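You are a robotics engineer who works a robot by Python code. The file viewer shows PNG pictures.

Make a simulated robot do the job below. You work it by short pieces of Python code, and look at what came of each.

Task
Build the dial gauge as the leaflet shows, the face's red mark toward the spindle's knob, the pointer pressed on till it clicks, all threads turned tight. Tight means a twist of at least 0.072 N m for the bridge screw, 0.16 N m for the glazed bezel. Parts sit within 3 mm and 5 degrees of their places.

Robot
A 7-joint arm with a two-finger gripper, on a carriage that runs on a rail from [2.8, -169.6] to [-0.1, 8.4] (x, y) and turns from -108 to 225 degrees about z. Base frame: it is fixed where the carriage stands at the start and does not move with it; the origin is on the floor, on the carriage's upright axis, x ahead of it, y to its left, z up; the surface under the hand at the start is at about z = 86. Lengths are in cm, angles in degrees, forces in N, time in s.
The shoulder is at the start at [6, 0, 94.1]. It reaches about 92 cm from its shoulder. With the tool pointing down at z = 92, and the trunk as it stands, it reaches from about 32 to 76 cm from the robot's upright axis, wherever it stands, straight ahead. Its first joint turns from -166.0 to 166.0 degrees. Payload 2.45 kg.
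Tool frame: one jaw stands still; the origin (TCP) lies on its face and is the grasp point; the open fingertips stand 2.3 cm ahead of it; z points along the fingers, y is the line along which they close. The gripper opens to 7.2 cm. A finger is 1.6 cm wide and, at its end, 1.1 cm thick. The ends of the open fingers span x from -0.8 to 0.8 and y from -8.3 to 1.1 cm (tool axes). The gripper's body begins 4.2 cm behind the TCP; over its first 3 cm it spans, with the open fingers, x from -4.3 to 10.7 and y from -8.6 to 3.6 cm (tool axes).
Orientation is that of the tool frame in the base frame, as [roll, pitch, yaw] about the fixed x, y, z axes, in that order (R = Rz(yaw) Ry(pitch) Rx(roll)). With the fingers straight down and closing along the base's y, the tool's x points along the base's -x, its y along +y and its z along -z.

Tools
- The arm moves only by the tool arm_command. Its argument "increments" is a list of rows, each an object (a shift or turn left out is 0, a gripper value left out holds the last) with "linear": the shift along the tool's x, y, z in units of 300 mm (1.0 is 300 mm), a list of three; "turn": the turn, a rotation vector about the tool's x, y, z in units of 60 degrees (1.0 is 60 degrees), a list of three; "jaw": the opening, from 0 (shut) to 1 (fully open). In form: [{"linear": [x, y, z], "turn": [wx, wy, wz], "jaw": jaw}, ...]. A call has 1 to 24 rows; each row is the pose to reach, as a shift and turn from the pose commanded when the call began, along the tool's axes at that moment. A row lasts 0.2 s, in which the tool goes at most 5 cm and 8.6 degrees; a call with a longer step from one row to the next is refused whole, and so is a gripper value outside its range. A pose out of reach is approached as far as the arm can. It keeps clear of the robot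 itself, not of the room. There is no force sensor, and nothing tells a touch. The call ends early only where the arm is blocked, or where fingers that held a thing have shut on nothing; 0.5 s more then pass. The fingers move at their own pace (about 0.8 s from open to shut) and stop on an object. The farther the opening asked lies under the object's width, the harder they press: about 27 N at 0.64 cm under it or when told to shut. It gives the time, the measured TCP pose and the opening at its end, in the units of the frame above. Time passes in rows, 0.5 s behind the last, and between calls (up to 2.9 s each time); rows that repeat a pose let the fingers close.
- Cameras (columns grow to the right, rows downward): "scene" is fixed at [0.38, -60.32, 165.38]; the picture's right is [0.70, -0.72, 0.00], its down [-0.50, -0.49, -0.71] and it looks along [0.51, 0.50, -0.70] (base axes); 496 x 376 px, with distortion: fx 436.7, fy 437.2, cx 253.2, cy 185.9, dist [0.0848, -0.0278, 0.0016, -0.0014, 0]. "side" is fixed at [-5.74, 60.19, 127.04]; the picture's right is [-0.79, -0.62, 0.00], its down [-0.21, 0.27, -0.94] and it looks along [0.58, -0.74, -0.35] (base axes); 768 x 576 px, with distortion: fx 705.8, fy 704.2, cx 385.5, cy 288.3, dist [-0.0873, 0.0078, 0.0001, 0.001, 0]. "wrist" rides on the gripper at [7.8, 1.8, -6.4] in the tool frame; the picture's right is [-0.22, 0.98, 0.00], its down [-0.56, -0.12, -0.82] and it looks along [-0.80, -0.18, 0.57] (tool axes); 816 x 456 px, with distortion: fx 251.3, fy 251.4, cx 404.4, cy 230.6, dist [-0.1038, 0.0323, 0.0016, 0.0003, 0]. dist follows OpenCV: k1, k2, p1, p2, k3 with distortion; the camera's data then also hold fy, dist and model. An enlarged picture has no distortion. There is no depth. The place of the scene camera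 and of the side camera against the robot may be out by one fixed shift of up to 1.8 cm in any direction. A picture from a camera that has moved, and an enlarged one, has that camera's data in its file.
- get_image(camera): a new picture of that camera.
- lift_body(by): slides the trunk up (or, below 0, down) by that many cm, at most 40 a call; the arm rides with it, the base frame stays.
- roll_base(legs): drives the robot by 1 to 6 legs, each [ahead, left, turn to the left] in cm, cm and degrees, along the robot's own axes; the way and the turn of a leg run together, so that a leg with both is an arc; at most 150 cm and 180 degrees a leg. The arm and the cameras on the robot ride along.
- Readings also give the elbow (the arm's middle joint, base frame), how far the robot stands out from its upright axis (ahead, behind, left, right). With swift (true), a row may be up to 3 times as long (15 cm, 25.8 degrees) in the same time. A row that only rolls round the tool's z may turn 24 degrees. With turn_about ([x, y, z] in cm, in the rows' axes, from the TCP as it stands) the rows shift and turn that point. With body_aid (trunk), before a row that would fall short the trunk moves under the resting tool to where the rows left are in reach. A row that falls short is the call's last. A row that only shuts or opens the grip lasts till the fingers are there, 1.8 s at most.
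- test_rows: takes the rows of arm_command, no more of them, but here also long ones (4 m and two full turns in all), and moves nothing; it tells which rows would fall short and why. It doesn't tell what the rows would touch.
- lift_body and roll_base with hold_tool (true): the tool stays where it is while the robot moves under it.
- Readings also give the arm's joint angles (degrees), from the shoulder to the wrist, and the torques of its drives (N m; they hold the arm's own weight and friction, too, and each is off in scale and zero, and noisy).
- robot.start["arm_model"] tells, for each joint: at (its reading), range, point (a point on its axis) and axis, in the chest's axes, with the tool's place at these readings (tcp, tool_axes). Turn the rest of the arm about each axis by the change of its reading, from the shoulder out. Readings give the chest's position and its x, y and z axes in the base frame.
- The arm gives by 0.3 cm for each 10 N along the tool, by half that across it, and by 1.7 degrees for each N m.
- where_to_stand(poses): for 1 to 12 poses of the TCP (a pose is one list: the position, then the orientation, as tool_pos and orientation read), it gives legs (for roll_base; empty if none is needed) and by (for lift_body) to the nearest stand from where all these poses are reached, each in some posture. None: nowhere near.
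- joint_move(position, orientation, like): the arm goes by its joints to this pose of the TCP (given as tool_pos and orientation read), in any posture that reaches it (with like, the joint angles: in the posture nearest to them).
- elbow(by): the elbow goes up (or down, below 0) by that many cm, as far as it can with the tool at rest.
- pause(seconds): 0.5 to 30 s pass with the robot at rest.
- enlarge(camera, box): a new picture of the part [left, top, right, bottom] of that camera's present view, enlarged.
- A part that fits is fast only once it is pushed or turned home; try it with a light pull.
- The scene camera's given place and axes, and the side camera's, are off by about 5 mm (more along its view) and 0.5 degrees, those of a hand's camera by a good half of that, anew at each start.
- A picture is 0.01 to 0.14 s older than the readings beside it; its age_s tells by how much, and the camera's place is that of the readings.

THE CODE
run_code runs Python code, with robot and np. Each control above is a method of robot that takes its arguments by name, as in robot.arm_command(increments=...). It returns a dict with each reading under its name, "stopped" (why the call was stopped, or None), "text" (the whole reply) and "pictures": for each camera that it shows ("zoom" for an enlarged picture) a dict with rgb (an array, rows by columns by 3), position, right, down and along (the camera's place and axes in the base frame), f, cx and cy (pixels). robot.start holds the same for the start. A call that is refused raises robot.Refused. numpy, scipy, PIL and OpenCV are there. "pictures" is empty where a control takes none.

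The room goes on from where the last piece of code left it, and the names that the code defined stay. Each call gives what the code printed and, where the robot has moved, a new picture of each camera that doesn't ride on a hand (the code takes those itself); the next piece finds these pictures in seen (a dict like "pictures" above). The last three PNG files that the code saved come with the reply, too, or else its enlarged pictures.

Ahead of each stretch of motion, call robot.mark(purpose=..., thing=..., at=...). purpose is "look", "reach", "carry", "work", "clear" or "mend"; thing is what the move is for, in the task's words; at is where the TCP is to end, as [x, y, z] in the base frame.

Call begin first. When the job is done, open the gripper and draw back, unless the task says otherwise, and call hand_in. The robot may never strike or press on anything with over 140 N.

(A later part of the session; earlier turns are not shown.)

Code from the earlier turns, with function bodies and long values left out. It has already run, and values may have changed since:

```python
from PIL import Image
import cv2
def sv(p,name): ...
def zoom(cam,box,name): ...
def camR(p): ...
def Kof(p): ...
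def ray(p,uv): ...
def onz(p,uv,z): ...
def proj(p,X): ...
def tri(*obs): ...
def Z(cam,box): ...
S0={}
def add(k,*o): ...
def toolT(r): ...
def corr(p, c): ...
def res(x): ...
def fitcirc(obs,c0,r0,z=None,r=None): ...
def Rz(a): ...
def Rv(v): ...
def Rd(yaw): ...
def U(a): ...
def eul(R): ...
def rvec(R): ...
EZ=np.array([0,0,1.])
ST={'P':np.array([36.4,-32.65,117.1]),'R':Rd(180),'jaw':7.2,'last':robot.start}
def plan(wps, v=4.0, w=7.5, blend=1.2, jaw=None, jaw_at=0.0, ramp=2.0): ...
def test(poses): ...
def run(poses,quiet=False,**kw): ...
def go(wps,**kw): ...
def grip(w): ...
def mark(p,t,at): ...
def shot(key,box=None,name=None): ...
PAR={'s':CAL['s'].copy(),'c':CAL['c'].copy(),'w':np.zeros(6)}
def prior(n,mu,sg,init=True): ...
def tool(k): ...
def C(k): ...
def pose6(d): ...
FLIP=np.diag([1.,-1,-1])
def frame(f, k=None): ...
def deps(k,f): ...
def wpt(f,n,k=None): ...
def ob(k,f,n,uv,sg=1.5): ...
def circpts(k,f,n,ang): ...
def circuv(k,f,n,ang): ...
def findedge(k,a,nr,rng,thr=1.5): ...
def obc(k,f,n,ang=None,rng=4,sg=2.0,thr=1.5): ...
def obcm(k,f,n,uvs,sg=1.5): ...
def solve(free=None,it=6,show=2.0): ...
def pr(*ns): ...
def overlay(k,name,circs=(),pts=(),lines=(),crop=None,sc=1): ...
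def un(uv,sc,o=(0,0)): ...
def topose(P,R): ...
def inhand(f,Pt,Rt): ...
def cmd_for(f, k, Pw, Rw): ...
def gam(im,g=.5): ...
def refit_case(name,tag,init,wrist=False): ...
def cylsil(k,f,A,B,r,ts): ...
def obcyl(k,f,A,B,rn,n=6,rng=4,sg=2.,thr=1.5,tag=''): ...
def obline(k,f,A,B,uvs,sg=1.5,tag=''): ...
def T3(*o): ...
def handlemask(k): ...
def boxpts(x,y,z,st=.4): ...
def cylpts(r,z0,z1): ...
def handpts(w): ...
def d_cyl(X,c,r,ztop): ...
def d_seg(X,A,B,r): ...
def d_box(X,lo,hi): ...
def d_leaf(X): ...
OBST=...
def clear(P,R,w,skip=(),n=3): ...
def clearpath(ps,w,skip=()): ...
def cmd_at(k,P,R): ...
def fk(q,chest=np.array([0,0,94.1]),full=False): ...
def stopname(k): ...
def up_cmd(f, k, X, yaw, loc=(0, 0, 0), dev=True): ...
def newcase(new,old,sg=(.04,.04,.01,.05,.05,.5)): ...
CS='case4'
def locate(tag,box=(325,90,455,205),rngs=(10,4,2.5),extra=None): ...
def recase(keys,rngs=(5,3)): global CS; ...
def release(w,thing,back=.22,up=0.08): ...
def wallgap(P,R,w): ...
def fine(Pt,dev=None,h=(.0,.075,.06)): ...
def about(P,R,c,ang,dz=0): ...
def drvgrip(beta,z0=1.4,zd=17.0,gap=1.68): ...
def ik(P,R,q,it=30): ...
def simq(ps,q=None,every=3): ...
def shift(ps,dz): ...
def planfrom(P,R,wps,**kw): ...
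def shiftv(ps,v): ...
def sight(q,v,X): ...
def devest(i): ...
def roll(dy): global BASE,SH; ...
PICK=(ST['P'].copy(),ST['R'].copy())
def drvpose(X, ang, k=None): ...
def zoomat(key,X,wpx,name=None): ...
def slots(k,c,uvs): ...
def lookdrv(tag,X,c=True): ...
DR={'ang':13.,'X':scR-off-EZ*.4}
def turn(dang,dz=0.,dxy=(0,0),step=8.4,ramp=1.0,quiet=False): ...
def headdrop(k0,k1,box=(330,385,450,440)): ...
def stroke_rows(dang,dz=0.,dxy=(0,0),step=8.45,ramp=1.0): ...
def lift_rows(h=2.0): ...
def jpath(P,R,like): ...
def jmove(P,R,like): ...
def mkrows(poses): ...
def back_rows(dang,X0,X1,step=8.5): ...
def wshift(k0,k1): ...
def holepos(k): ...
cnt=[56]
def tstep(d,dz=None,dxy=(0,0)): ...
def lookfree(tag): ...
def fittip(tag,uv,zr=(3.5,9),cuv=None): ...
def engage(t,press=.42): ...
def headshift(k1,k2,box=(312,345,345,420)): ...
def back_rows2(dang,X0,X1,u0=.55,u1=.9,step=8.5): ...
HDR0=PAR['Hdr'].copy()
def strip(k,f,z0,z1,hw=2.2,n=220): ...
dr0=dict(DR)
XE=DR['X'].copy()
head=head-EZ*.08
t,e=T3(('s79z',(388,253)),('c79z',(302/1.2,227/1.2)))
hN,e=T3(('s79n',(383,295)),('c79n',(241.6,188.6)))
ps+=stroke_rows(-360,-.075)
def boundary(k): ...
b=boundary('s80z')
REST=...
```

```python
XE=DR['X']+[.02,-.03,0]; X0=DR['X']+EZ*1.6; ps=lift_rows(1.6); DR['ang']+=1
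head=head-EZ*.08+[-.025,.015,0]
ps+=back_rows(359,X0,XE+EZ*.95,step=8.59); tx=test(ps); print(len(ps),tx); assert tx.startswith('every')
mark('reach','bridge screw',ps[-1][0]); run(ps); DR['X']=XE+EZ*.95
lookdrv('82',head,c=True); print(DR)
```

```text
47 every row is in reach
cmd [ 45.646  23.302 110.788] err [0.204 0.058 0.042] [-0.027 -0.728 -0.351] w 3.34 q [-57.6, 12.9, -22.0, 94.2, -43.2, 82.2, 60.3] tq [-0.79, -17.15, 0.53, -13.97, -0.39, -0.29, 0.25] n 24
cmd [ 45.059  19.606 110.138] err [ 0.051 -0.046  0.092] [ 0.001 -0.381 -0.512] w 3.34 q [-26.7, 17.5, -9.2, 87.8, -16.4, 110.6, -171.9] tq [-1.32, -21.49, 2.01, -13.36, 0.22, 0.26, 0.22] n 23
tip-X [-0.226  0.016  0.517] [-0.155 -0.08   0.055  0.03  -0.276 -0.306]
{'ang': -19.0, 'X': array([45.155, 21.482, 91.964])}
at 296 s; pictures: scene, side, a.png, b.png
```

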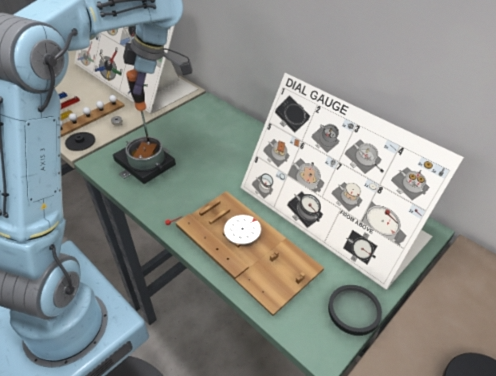

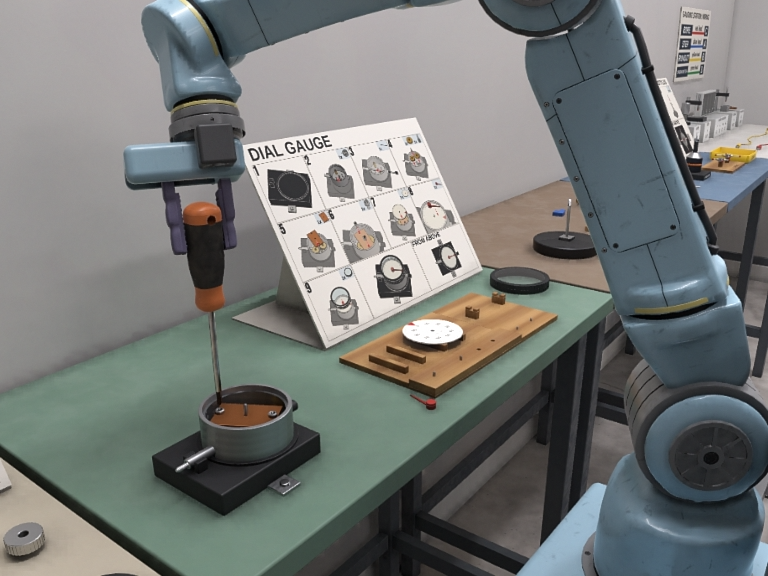

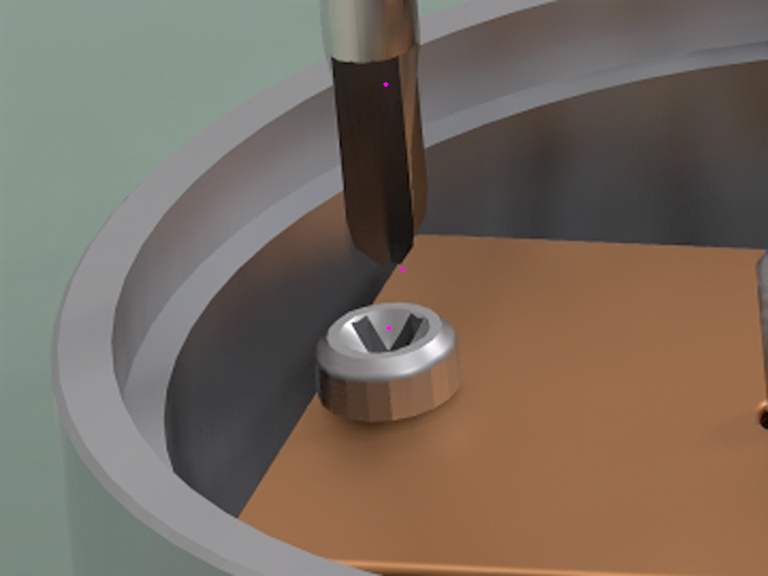

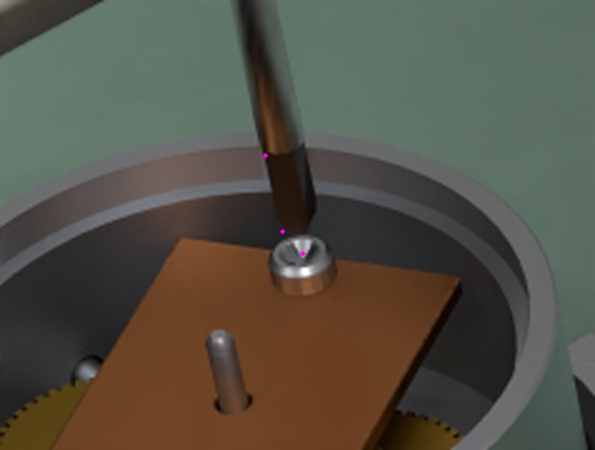

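```python
t,e=T3(('s82z',(388,261)),('c82z',(299/1.2,231/1.2))); print(t-head,e)
DR['X']=wpt('Hdr','dtip')+(head-t)*[.5,.5,1]-EZ*.45; print(DR,DR['X']-head)
ps=[drvpose(DR['X']+EZ*z,DR['ang'])+(None,) for z in(.7,.42,.15,0)]
ps+=stroke_rows(-160,-.06); ps[10]=ps[10][:2]+(3.0,); mark('work','bridge screw',ps[-1][0]); print(len(ps)); run(ps); lookdrv('83',head,c=False); headshift('s82z','s83z'); cnt[0]=83
shot('w83',[300,0,440,290],'b.png'); print(holepos('w83'),boundary('s83z'))
```

```text
[-0.001 -0.06   0.45 ] [0.016 0.016]
{'ang': -19.0, 'X': array([45.156, 21.512, 91.064])} [-0.168  0.117 -0.44 ]
24
cmd [ 44.605  23.308 109.177] err [0.155 0.122 0.203] [-0.447 -0.505 -0.293] w 3.34 q [-57.3, 7.1, -21.1, 104.3, -35.0, 62.9, 36.9] tq [-0.44, -13.36, 2.16, -11.7, -0.16, -0.51, 0.32] n 24
tip-X [-0.165  0.116 -0.348] [-0.11   0.086  0.14  -0.27  -0.364 -0.069]
[(array([1.8, 0.2]), 0.98), (array([1.2, 1.4]), 0.99), (array([4.3, 0.5]), 0.96), (array([ 0.7, -3.2]), 0.99), None]
[380.371 391.576] 179
at 301 s; pictures: scene, side, a.png, b.png
```

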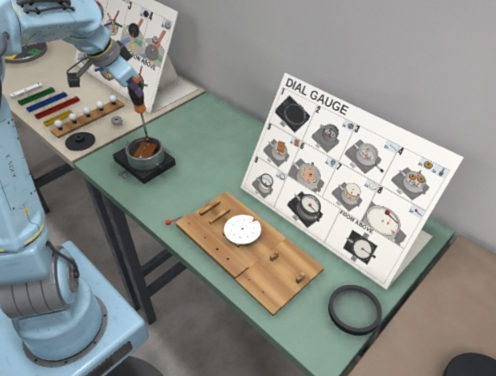

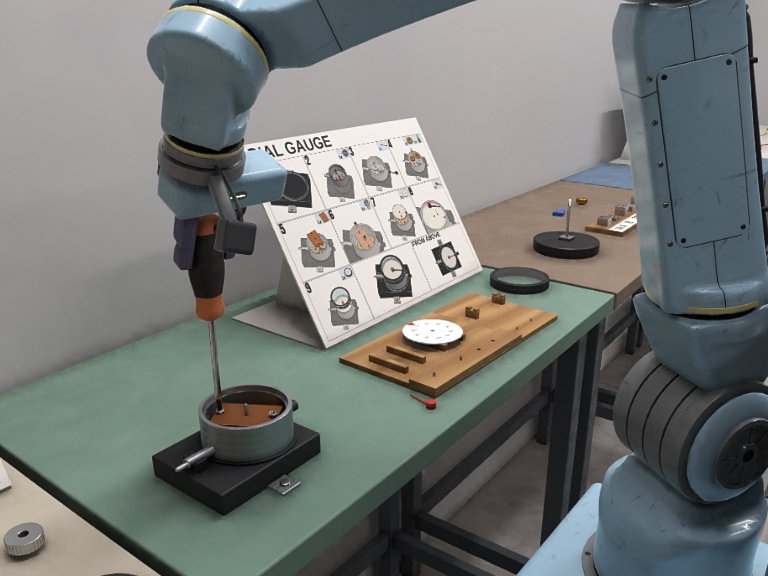

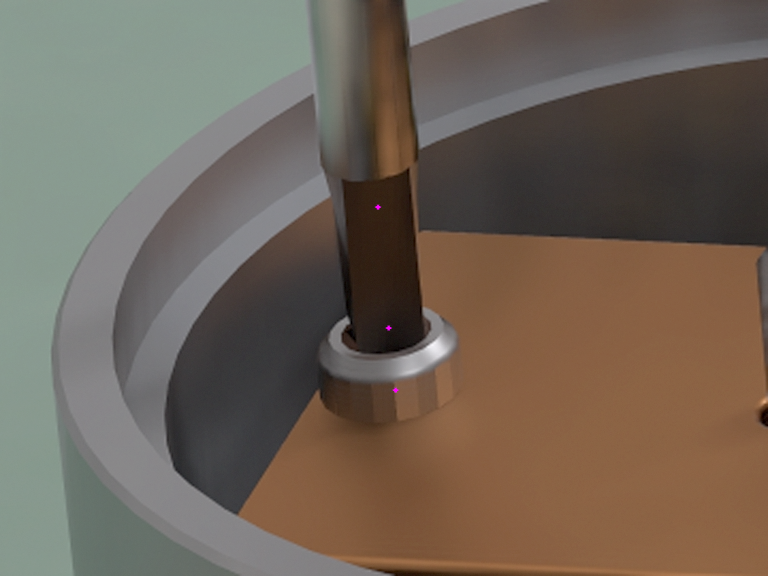

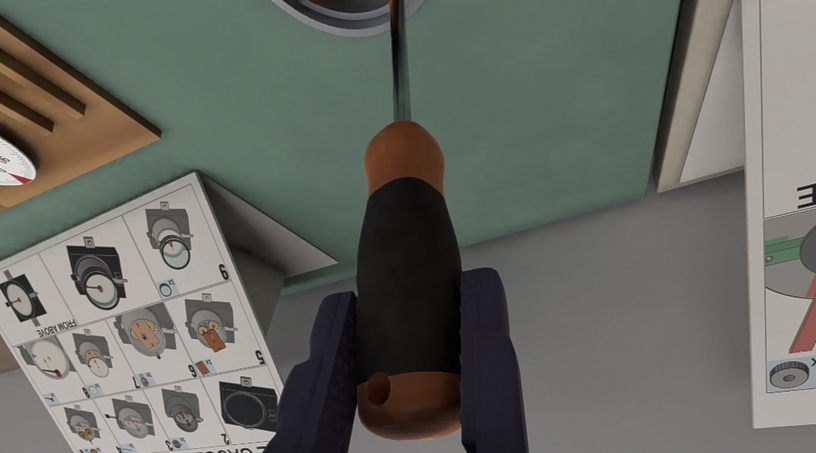

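```python
def headshift(k1,k2):
    out=[]
    for b in [(312,330,338,425),(438,330,466,410),(45,250,190,480),(430,40,700,260)]:
        a=S0[k1]['rgb'].astype(np.float32).mean(2)[b[1]:b[3],b[0]:b[2]]; c=S0[k2]['rgb'].astype(np.float32).mean(2)
        W=np.array([[1,0,b[0]],[0,1,b[1]]],np.float32)
        try: cc,W=cv2.findTransformECC(a,c,W,cv2.MOTION_TRANSLATION,(3,60,1e-5),None,3); out.append((np.round(W[:,2]-b[:2],1),round(cc,2)))
        except Exception as e: out.append(None)
    print(out)
mark('work','bridge screw',drvpose(DR['X'],DR['ang']-90)[0]); tstep(-90,-.06); headshift('s83z','s84z')
```

```text
cmd [ 46.951  22.063 109.117] err [0.109 0.047 0.333] [-0.023 -0.369 -0.477] w 3.34 q [-57.3, 25.2, -33.7, 81.6, -40.8, 109.5, 88.9] tq [-0.34, -20.11, -0.46, -10.89, -0.13, -0.16, 0.29] n 12
tip-X [-0.151  0.111 -0.346] [-0.069 -0.007  0.223 -0.022 -0.278 -0.27 ]
ang -269.0 hole [382.129 387.677] j7 0.29
[(array([1.1, 2.2]), 0.98), (array([1.1, 2.6]), 1.0), (array([ 0.8, -0.2]), 1.0), (array([ 1., -0.]), 1.0)]
at 304 s; pictures: scene, side, a.png, b.png
```

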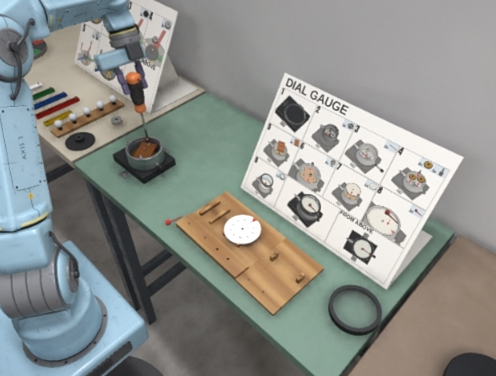

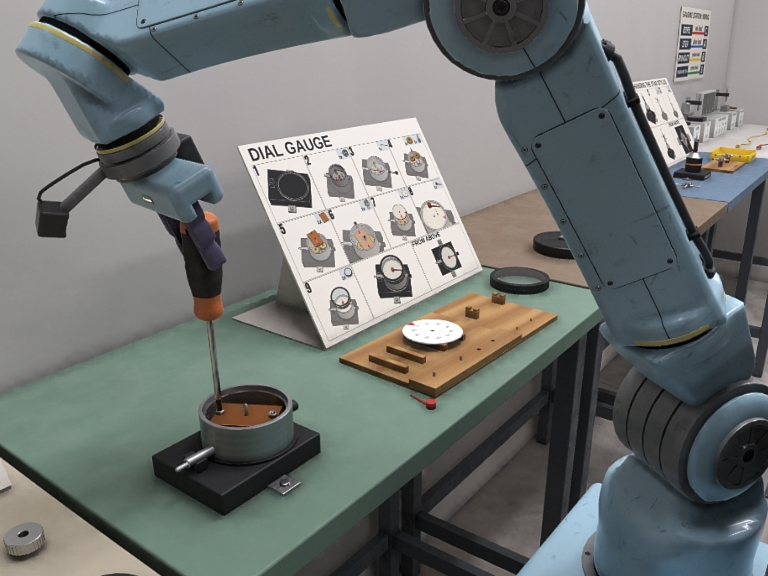

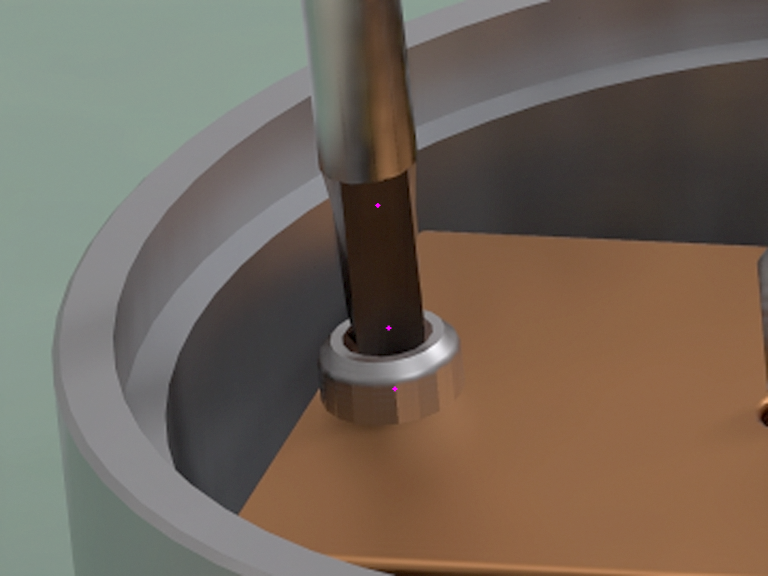

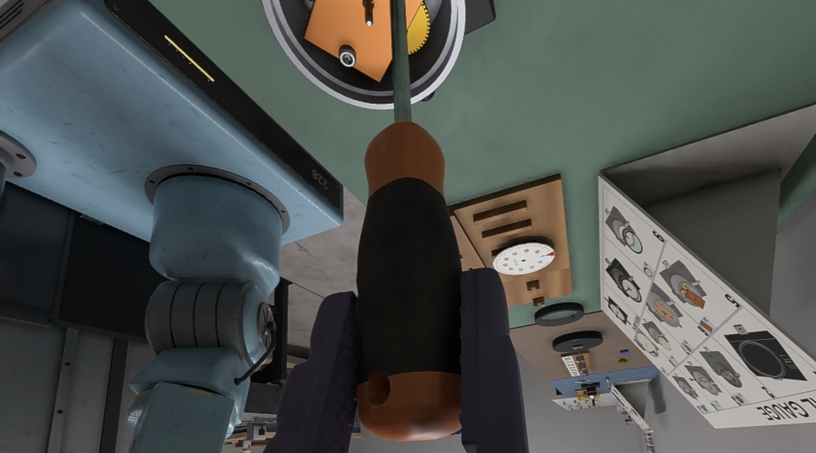

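```python
mark('work','bridge screw',drvpose(DR['X'],DR['ang']-75)[0]); tstep(-75,-.04); headshift('s84z','s85z')
```

```text
cmd [ 46.153  19.92  109.077] err [ 0.067 -0.22   0.273] [ 0.162 -0.62  -0.473] w 3.34 q [-56.2, 29.9, -51.8, 81.1, -23.2, 128.9, 131.8] tq [-1.65, -17.79, -1.83, -10.21, -0.18, 0.09, 0.26] n 10
tip-X [-0.119  0.031 -0.4  ] [-0.086 -0.131  0.203  0.126 -0.403 -0.299]
ang -344.0 hole [381.303 388.248] j7 0.26
[(array([-0.1,  1.7]), 0.99), (array([-0.1,  2.6]), 1.0), (array([-0.2,  0.1]), 0.98), (array([-0.4,  0.2]), 0.99)]
at 306 s; pictures: scene, side, a.png, b.png
```

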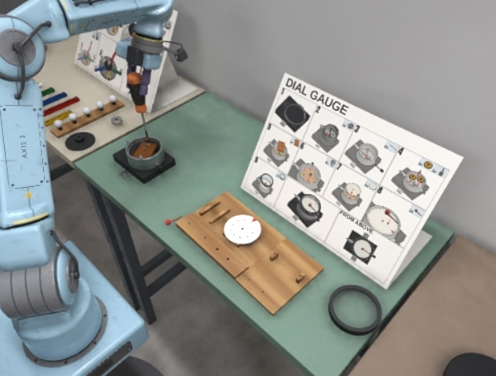

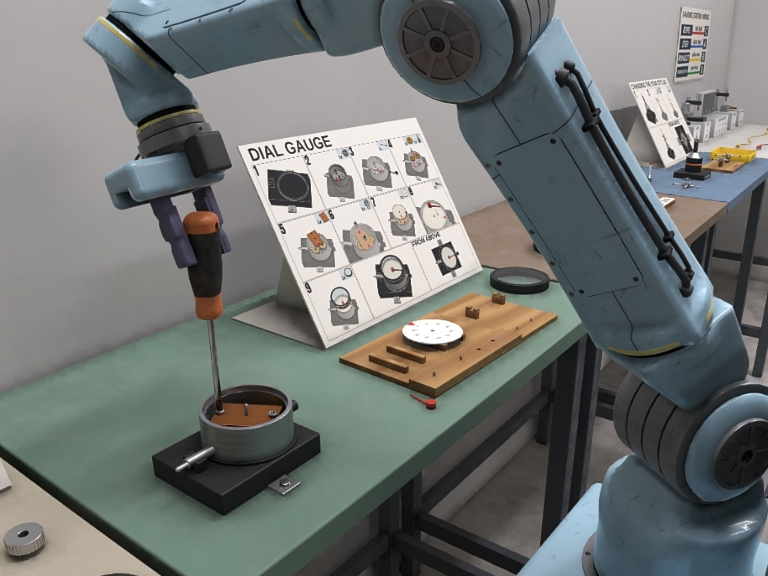

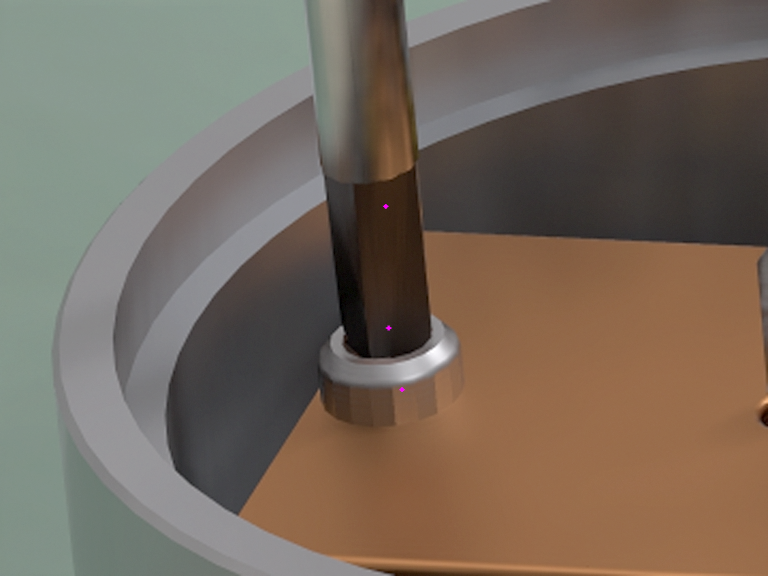

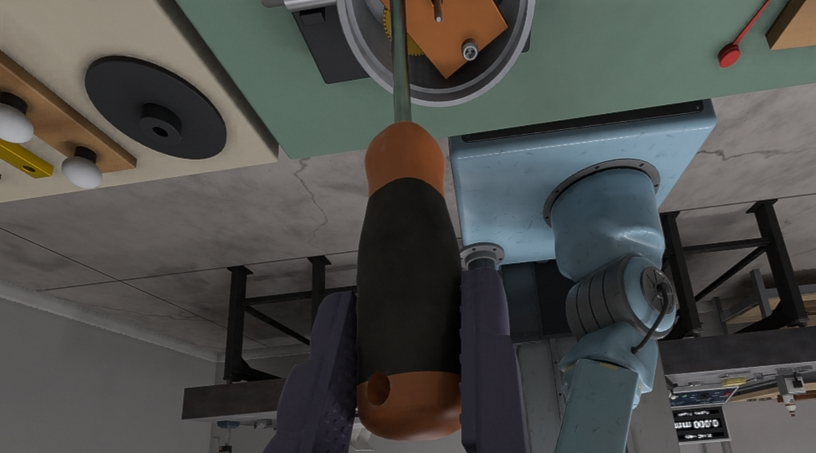

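```python
mark('work','bridge screw',drvpose(DR['X'],DR['ang']-45)[0]); tstep(-45,-.04); headshift('s85z','s86z')
```

```text
cmd [ 44.735  19.681 109.037] err [0.215 0.029 0.303] [-0.177 -0.669  0.049] w 3.34 q [-69.0, 35.0, -79.6, 91.5, -1.8, 129.3, 158.8] tq [-0.9, -16.54, -3.92, -8.37, 0.25, 0.2, 0.46] n 7
tip-X [-0.047  0.095 -0.413] [-0.026  0.006  0.226 -0.092 -0.481  0.145]
ang -389.0 hole [380.331 388.326] j7 0.46
[(array([0.2, 0.9]), 0.99), (array([0.3, 0.4]), 0.99), (array([0.1, 0.1]), 0.98), (array([-0.3,  0.3]), 1.0)]
at 308 s; pictures: scene, side, a.png, b.png
```

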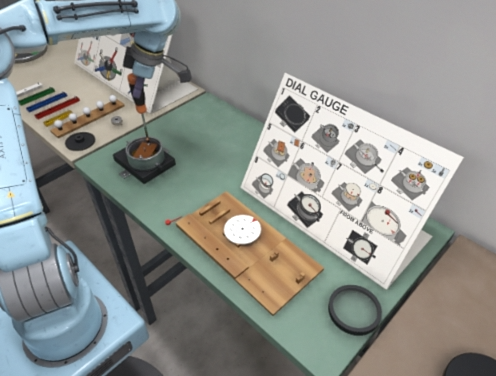

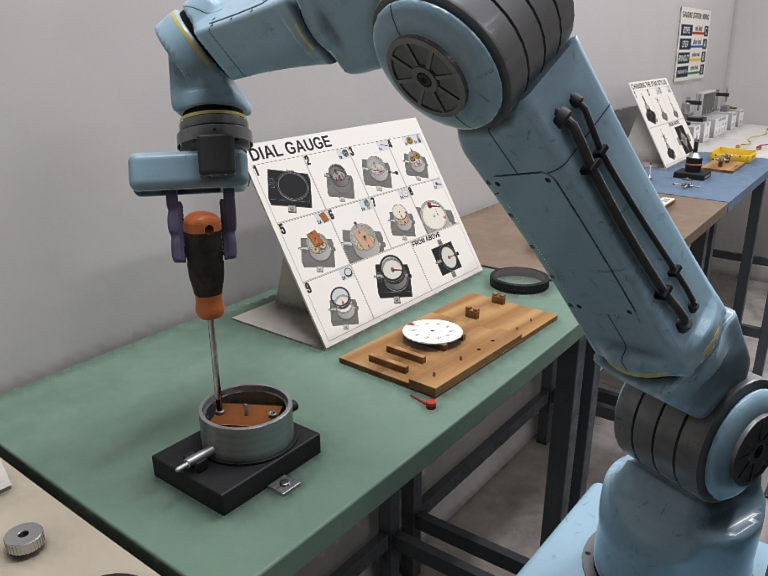

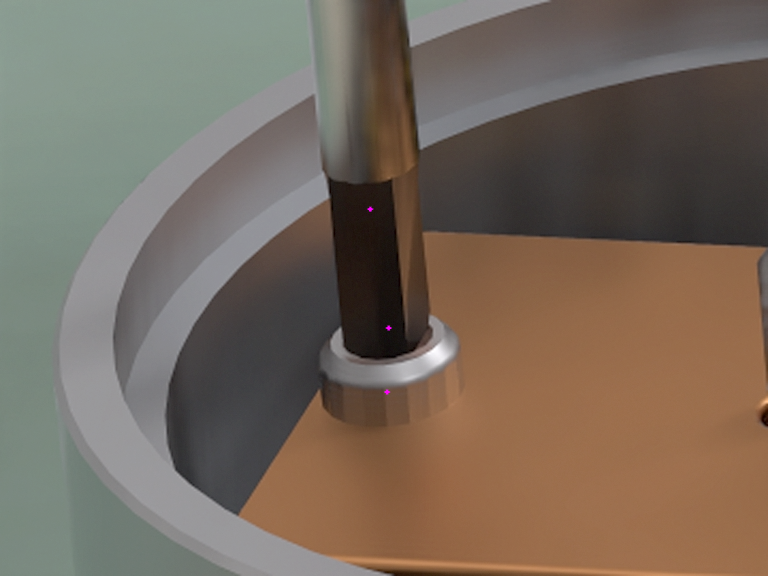

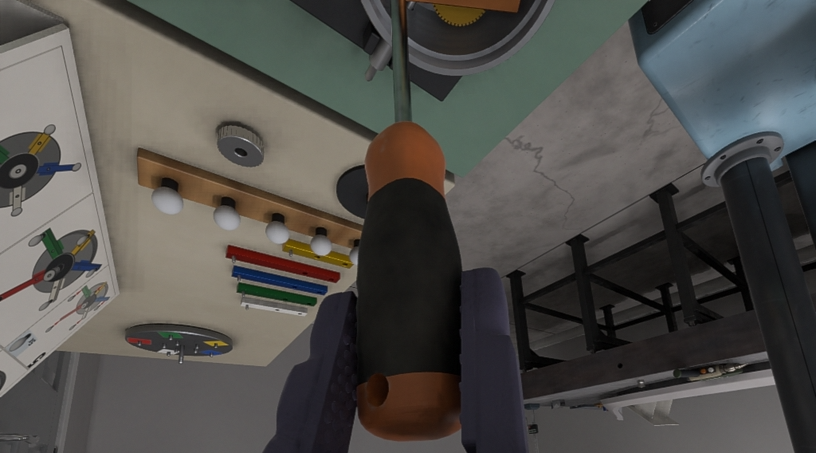

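```python
mark('work','bridge screw',drvpose(DR['X'],DR['ang']-13)[0]); tstep(-13,-.02); headshift('s86z','s87z')
```

```text
cmd [ 44.334  19.823 109.017] err [ 0.166 -0.093  0.283] [-0.437 -0.469  0.327] w 3.29 q [-72.8, 40.7, -91.0, 95.2, 2.7, 134.3, 161.2] tq [-0.61, -16.81, -5.64, -8.21, 0.2, 0.33, 0.46] n 3
tip-X [-0.133 -0.039 -0.489] [-0.078 -0.066  0.174 -0.294 -0.379  0.243]
ang -402.0 hole [373.267 387.498] j7 0.46
[(array([0. , 0.2]), 0.99), (array([-0.3,  0.5]), 1.0), (array([-0.1,  0.2]), 1.0), (array([0.3, 0. ]), 1.0)]
at 309 s; pictures: scene, side, a.png, b.png
```

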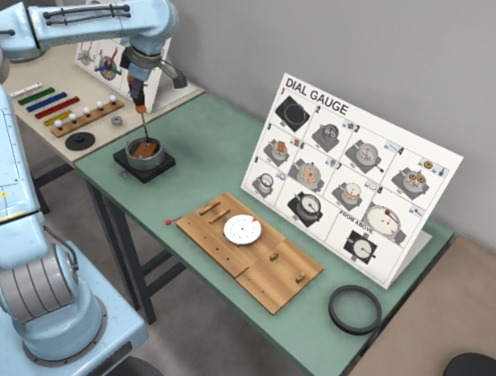

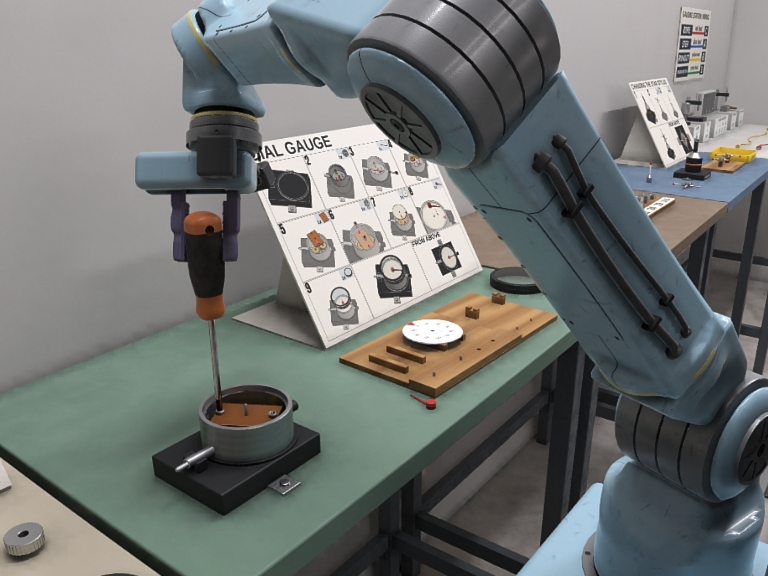

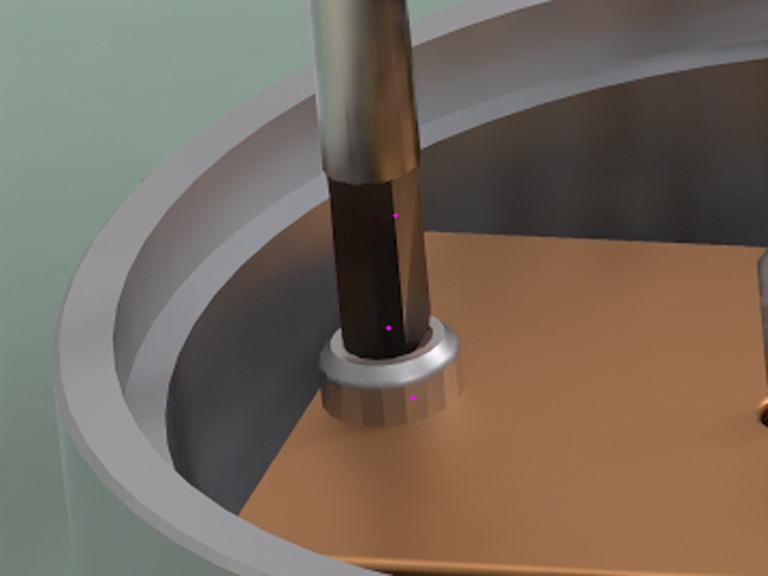

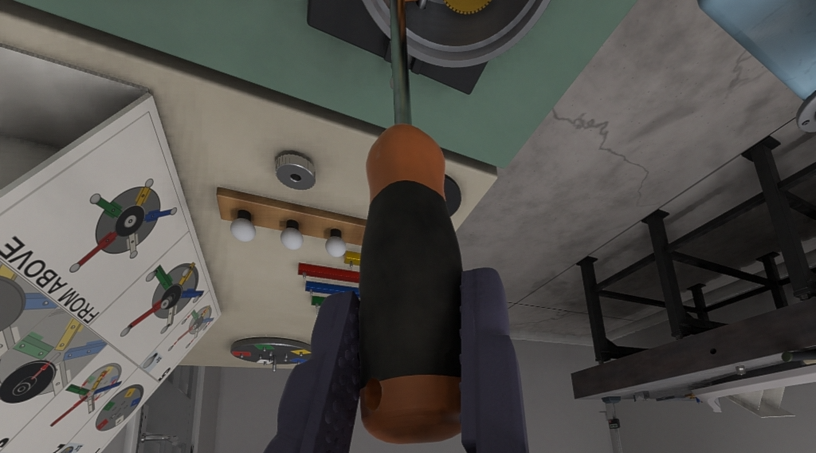

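```python
print(PICK[0],eul(PICK[1]),PAR['drv0'],PAR['drv1'],HDR0,PAR['Hdr'])
print(list(OBST))
Pe,Re=drvpose(np.array([41,18,97.]),-394); print(Pe,eul(Re))
q=simq(planfrom(ST['P'],ST['R'],[(Pe,Re)]),every=20)
dy=np.array([0,16,0])
for d in (dy,dy*0):
    print(d); simq(planfrom(Pe,Re,[(PICK[0]+d+EZ*8,PICK[1]),(PICK[0]+d,PICK[1])]),q,every=2)
```

```text
[47.673  2.867 88.317] [-179.929  -63.162    2.319] [ 63.528   5.341  86.472   5.202 -86.342  14.399] [ 66.12    5.051  86.467   3.251 -86.401  14.093] [  6.79   -1.595  17.144  -0.035 -23.412   9.635] [  6.396  -1.606  17.038  -0.283 -23.134   9.527]
['table', 'case', 'nest', 'knob', 'drv', 'screw1', 'screw2', 'tray', 'bridge', 'leaflet']
[ 40.421  16.213 115.173] [-179.7     23.134  -43.466]
0 [ 44.   19.5 109.6] [-73.  39. -91.  96.   1. 134. 161.]
4 [ 40.4  16.2 115.2] [-78.  27. -91.  94. -12. 136. 159.]
[ 0 16  0]
0 [ 40.6  16.3 114.8] [-79.  28. -92.  94. -10. 134. 159.]
2 [ 41.5  16.6 112.4] [ -84.   35. -101.   99.    1.  121.  156.]
4 [ 42.6  17.  109.4] [ -88.   44. -108.  106.   15.  106.  151.]
6 [ 43.8  17.4 106.5] [ -92.   52. -112.  114.   31.   90.  145.]
8 [ 44.9  17.9 103.5] [ -94.   59. -113.  123.   50.   76.  136.]
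10 [ 46.   18.3 100.6] [ -95.   65. -111.  131.   73.   65.  122.]
12 [47.2 18.7 97.5] [ -95.   74. -107.  138.   99.   64.  102.]
14 [47.7 18.9 91.9] [ -93.   86. -100.  142.  116.   69.   93.]
16 [47.7 18.9 88.3] [-93.  91. -96. 143. 122.  70.  94.]
[0 0 0]
0 [ 40.6  16.  114.8] [-79.  28. -92.  94. -11. 134. 159.]
2 [ 41.5  14.3 112.4] [ -83.   34. -101.  100.   -0.  120.  155.]
4 [ 42.6  12.2 109.4] [ -86.   40. -109.  109.   14.  102.  148.]
6 [ 43.8  10.1 106.5] [ -88.   45. -113.  118.   30.   84.  139.]
8 [ 44.9   8.  103.5] [ -89.   46. -112.  129.   51.   66.  125.]
10 [ 46.    5.9 100.6] [ -87.   45. -108.  138.   81.   53.   98.]
12 [47.2  3.8 97.5] [-77.  49. -99. 147. 109.  65.  60.]
14 [47.7  2.9 91.9] [-66.  56. -85. 152. 122.  85.  39.]
16 [47.7  2.9 88.3] [-62.  62. -78. 153. 126.  91.  36.]
at 309 s; pictures: none, as the robot has not moved
```

```python
q0=np.array(ST['last']['joint angles'])
def simq2(ps,q):
    Q=[]
    for P,R,_ in ps: q=ik(P,R,q); Q.append(q.copy())
    return np.array(Q)
for a in(-350,-320,-290):
    ps=[drvpose(DR['X']+(np.array([41,18,97.])-DR['X'])*s,-402+(a+402)*s)+(None,) for s in np.linspace(.1,1,10)]
    Q=simq2(ps,q0); Pe,Re=ps[-1][:2]
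    Q2=simq2(planfrom(Pe,Re,[(PICK[0]+dy+EZ*8,PICK[1]),(PICK[0]+dy,PICK[1])]),Q[-1]); print(a); print(np.round(Q2[::2])); print('elbow',fk(Q2[-1],full=True)[3][3])
```

```text
-350
[[ -65.   22.  -63.   85.  -30.  135.  131.]
 [ -76.   21.  -73.   93.  -15.  111.  144.]
 [ -89.   21.  -83.  103.   -2.   83.  156.]
 [-100.   22.  -90.  114.   10.   56.  163.]
 [-104.   23.  -90.  125.   25.   27.  167.]
 [ -95.   19.  -72.  134.   39.   -8.  173.]
 [ -76.   23.  -49.  141.   37.  -38.  196.]
 [ -69.   33.  -41.  143.   36.  -51.  211.]]
elbow [ 17.655  22.976 125.693]
-320
[[-62.  21. -52.  83. -39. 132. 112.]
 [-70.  17. -57.  91. -24. 106. 132.]
 [-78.  12. -61. 102. -15.  78. 152.]
 [-87.   8. -65. 114. -13.  51. 173.]
 [-96.  10. -72. 124. -15.  24. 196.]
 [-97.  21. -77. 133.  -7.  -5. 212.]
 [-92.  34. -72. 140.   8. -31. 225.]
 [-84.  44. -62. 143.  17. -46. 235.]]
elbow [ 13.174  29.893 120.873]
-290
[[-62.  19. -44.  83. -45. 124.  95.]
 [-65.  15. -46.  90. -34. 106. 113.]
 [-69.  11. -47.  99. -24.  83. 134.]
 [-73.   7. -49. 109. -20.  60. 154.]
 [-78.   5. -51. 119. -22.  36. 178.]
 [-90.   9. -64. 128. -38.  13. 217.]
 [-98.  29. -82. 136. -28. -16. 239.]
 [-94.  45. -79. 141.  -7. -36. 248.]
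 [-89.  54. -72. 143.   4. -47. 254.]]
elbow [ 10.685  34.017 116.071]
at 309 s; pictures: none, as the robot has not moved
```

```python
Pe,Re=drvpose(np.array([43.,19,99.]),-385)
Qe=simq2(planfrom(ST['P'],ST['R'],[(Pe,Re)]),q0)[-1]; print(Pe,Qe)
# lay-down tool pose: driver axis as it lay at first
Pd,Rd0=frame('drv1'); print(Pd,Rd0[:,2]); Ph,Rh=pose6(PAR['Hdr']); print(PICK[0]+PICK[1]@Ph,(PICK[1]@FLIP@Rh)[:,2])
for qi in([-50,20,-30,140,150,60,30],[-60,30,-50,140,140,60,40],[-70,40,-70,140,130,60,60]):
    qt=ik(PICK[0]+dy+EZ*9,PICK[1],qi); print(np.round(qt))
    for s in np.linspace(0,1,9):
        P,R=fk(Qe+(qt-Qe)*s); P=P-dy; print('  ',np.round(P,1),np.round(P+R@Ph,1),clear(P,R,3.3,('drv',),1),round(float(OBST['leaflet'](np.array([P+R@Ph])).min()),1))
```

```text
[ 42.708  17.144 117.173] [-68.165  25.034 -76.274  83.881 -19.88  142.222 154.085]
[66.12   5.051 86.467] [-0.997 -0.038  0.062]
[65.681  5.225 86.332] [-0.997 -0.037  0.065]
[-79.  20. -51. 140. 202.  37. -10.]
   [ 42.7   1.1 117.2] [43.  3. 99.] [(17.66, 'cam', 'leaflet')] 17.3
   [ 43.1   7.4 115.2] [ 44.5  17.9 100.4] [(15.04, 'cam', 'leaflet')] 26.3
   [ 44.   13.2 115.1] [ 46.5  29.4 107. ] [(18.21, 'cam', 'leaflet')] 36.8
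   [ 45.9  17.1 116. ] [ 50.3  34.8 115.4] [(20.32, 'wrist', 'leaflet')] 42.1
   [ 48.7  18.3 116.7] [ 55.9  34.3 121.5] [(20.16, 'wrist', 'leaflet')] 41.0
   [ 51.7  16.5 115.4] [ 62.3  29.4 122.8] [(18.73, 'box', 'case')] 34.9
   [ 53.3  12.5 111.3] [ 67.6  21.7 118.2] [(16.18, 'box', 'case')] 25.6
   [ 52.2   7.5 104.8] [ 69.3  13.  108.3] [(12.05, 'box', 'case')] 16.3
   [47.7  2.9 97.3] [65.7  5.2 95.3] [(6.67, 'body', 'case')] 8.5
[-94.  33. -75. 140. 176.  30.  26.]
   [ 42.7   1.1 117.2] [43.  3. 99.] [(17.66, 'cam', 'leaflet')] 17.3
   [ 43.1   6.6 114.3] [44.9 15.1 98.2] [(14.82, 'cam', 'leaflet')] 23.2
   [ 44.   11.9 112.4] [ 47.3  25.5 100.7] [(16.06, 'cam', 'leaflet')] 31.7
   [ 45.6  15.9 111.4] [ 51.1  32.2 105. ] [(16.74, 'fix', 'case')] 37.5
   [ 47.9  17.9 110.6] [ 56.1  34.1 108.8] [(16.25, 'fix', 'case')] 38.7
   [ 50.2  17.2 109.2] [ 61.6  31.4 110.4] [(14.29, 'box', 'case')] 35.2
   [ 51.7  13.9 106.5] [ 66.2  24.8 108.6] [(12.5, 'box', 'case')] 28.1
   [ 51.    8.7 102.4] [ 68.   15.5 103.4] [(10.13, 'box', 'case')] 18.8
   [47.7  2.9 97.3] [65.7  5.2 95.3] [(6.67, 'body', 'case')] 8.5
[-98.  47. -87. 140. 145.  35.  61.]
   [ 42.7   1.1 117.2] [43.  3. 99.] [(17.66, 'cam', 'leaflet')] 17.3
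   [ 43.2   5.7 113.2] [44.8 12.2 96.2] [(14.19, 'cam', 'leaflet')] 20.3
   [ 44.   10.  109.8] [47.3 20.5 95.2] [(13.71, 'cam', 'leaflet')] 26.0
   [ 45.2  13.5 107. ] [50.8 26.6 95.5] [(12.32, 'fix', 'case')] 30.9
   [ 46.9  15.6 104.7] [55.4 29.5 96.5] [(9.97, 'fix', 'case')] 33.1
   [ 48.7  15.6 102.8] [60.2 28.6 97.4] [(8.65, 'fix', 'case')] 31.9
   [ 49.9  13.2 101. ] [64.3 23.9 97.7] [(8.61, 'fix', 'case')] 27.2
   [49.8  8.8 99.2] [66.5 15.7 97. ] [(7.75, 'mov', 'case')] 19.0
   [47.7  2.9 97.3] [65.7  5.2 95.3] [(6.67, 'body', 'case')] 8.5
at 309 s; pictures: none, as the robot has not moved
```

```python
dr0=dict(DR)
def out_rows():
    ps=stroke_rows(8,.05,ramp=0.0); X0=DR['X']+EZ*2.; l=lift_rows(2.); DR['ang']+=1; l[2]=l[2][:2]+(0.,); ps+=l
    X1=np.array([42.,19.,96.]); a0=DR['ang']; dang=-33-a0; T=dang/8.59; n=int(np.ceil(T+1)); W=n-T
    for i in range(1,n+1):
        s=np.clip(i-np.linspace(0,W,21),0,T).mean()/T if i<n else 1.
        ps.append(drvpose(X0+(X1-X0)*s,a0+dang*s)+(None,))
    DR['ang']+=dang; DR['X']=X1; return ps
ps=out_rows(); DR.update(dr0); print(len(ps),test(ps)); Pe,Re=ps[-1][:2]
qe=ik(Pe,Re,[-30,12,-12,88,-16,110,-160])
Q2=simq2(planfrom(Pe,Re,[(PICK[0]+dy+EZ*8,PICK[1]),(PICK[0]+dy,PICK[1])]),qe); print(np.round(Q2[::2]))
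```

```text
48 every row is in reach
[[ -29.    9.  -13.   93.  -14.  109. -160.]
 [ -32.    7.  -13.   98.  -14.   93. -156.]
 [ -35.    5.  -11.  105.  -17.   73. -149.]
 [ -38.    3.  -10.  114.  -23.   54. -138.]
 [ -41.    4.  -10.  122.  -40.   35. -118.]
 [ -48.    6.  -15.  130.  -85.   26.  -73.]
 [ -49.   12.  -15.  138. -137.   38.  -34.]
 [ -46.   23.  -13.  142. -159.   56.  -21.]
 [ -45.   29.  -12.  143. -164.   62.  -17.]]
at 309 s; pictures: scene, side
```

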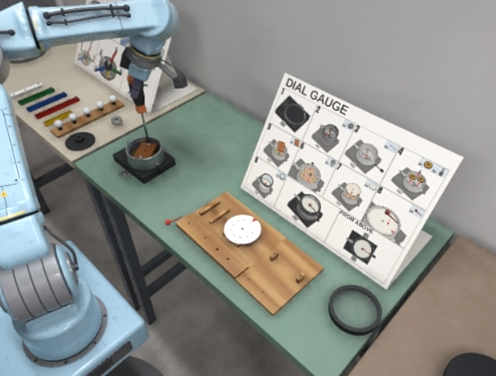

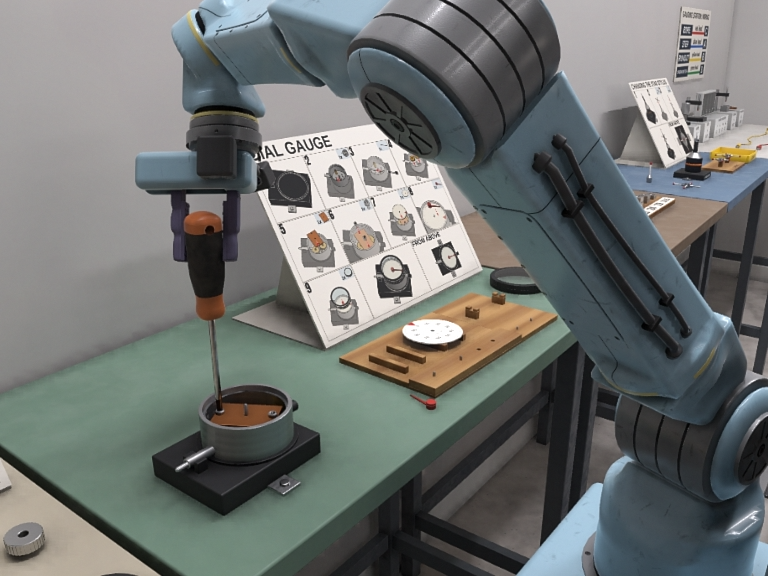

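```python
ps=out_rows(); mark('carry','screwdriver',PICK[0]); run(ps)
zoomat('s88',wpt(CS,(0,0,3)),130,'a.png'); zoomat('c88',wpt(CS,(0,0,3)),62,'b.png')
roll(-16); shot('w89',[300,0,440,290],'c.png')
```

```text
cmd [ 44.933  21.878 112.435] err [0.197 0.022 0.025] [ 0.23  -0.399 -0.463] w 3.27 q [-63.1, 15.7, -31.7, 89.1, -44.4, 96.5, 70.3] tq [-0.66, -17.56, -0.23, -13.61, -0.39, -0.04, 0.2] n 24
cmd [ 41.453  17.203 114.173] err [ 0.157  0.097 -0.053] [-0.023 -0.297 -0.312] w 3.27 q [-48.8, 10.7, -37.8, 92.7, -12.1, 113.2, -165.6] tq [-0.54, -16.23, 0.58, -12.99, 0.4, 0.23, 0.24] n 24
rolled [  0.25 -16.02   0.  ] [0.14, -16.2, -0.2] None 320.9 [-0.117  0.056 -0.002  0.03  -0.29  -0.349]
at 321 s; pictures: scene, side, a.png, b.png, c.png
```

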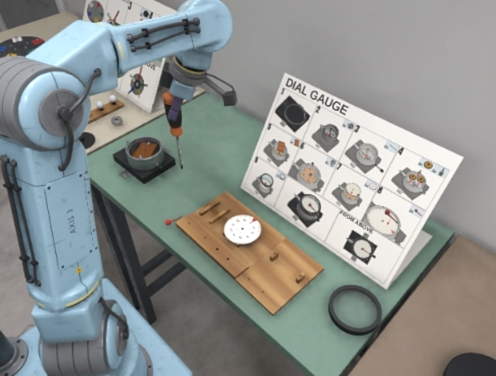

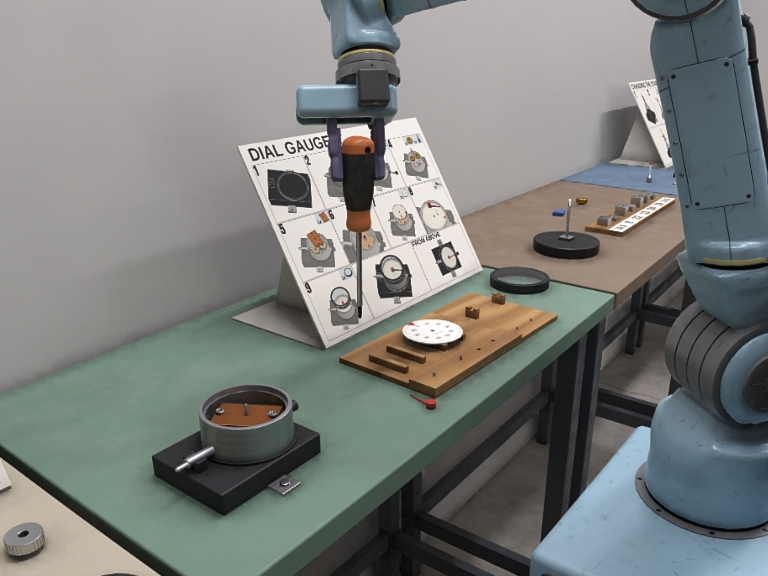

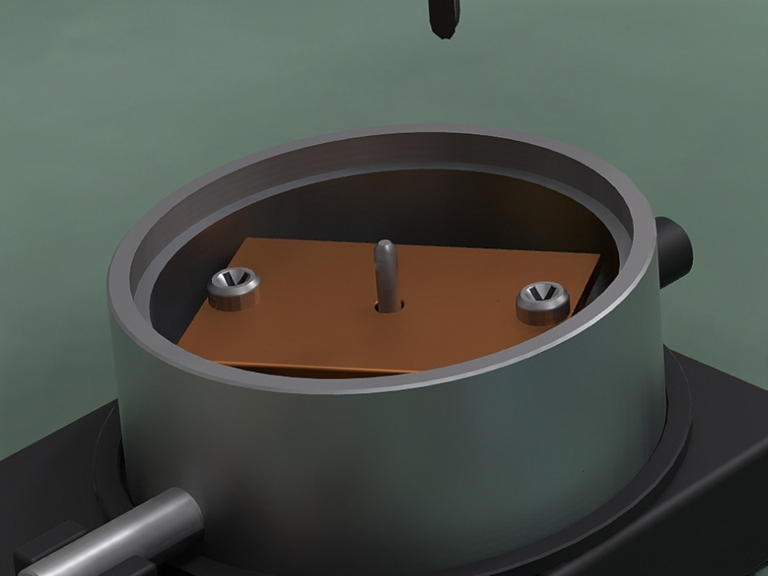

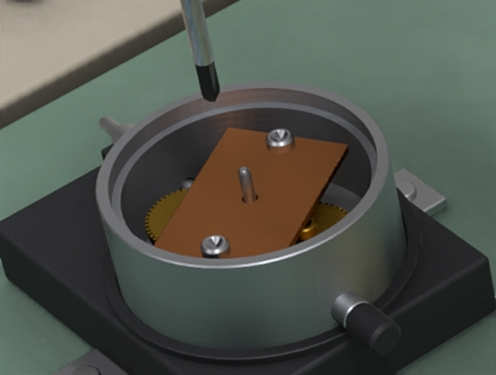

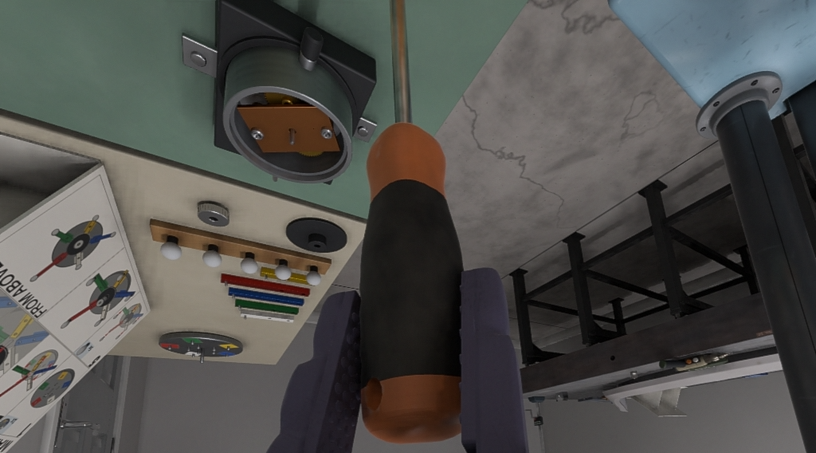

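```python
print(PAR['dhole']); zoomat('s89',wpt('Hdr',(0,0,10)),260); zoomat('s89h',wpt('Hdr',(0,0,18)),70); zoomat('c89',wpt('Hdr',(0,0,9)),120)
dh=PAR['dhole'][:3]
pts=[('Hdr',tuple(Rz(a)@dh)) for a in(0,10,20,30,40)]
overlay('s89h','a.png',pts=pts); overlay('w89','b.png',pts=pts,crop=(300,300,520,452),sc=4); overlay('s89','c.png',pts=[('Hdr','dtip')],lines=[('Hdr',(0,0,0),(0,0,10))],sc=1.5)
```

```text
[ 1.489  0.    19.157]
at 321 s; pictures: a.png, b.png, c.png
```

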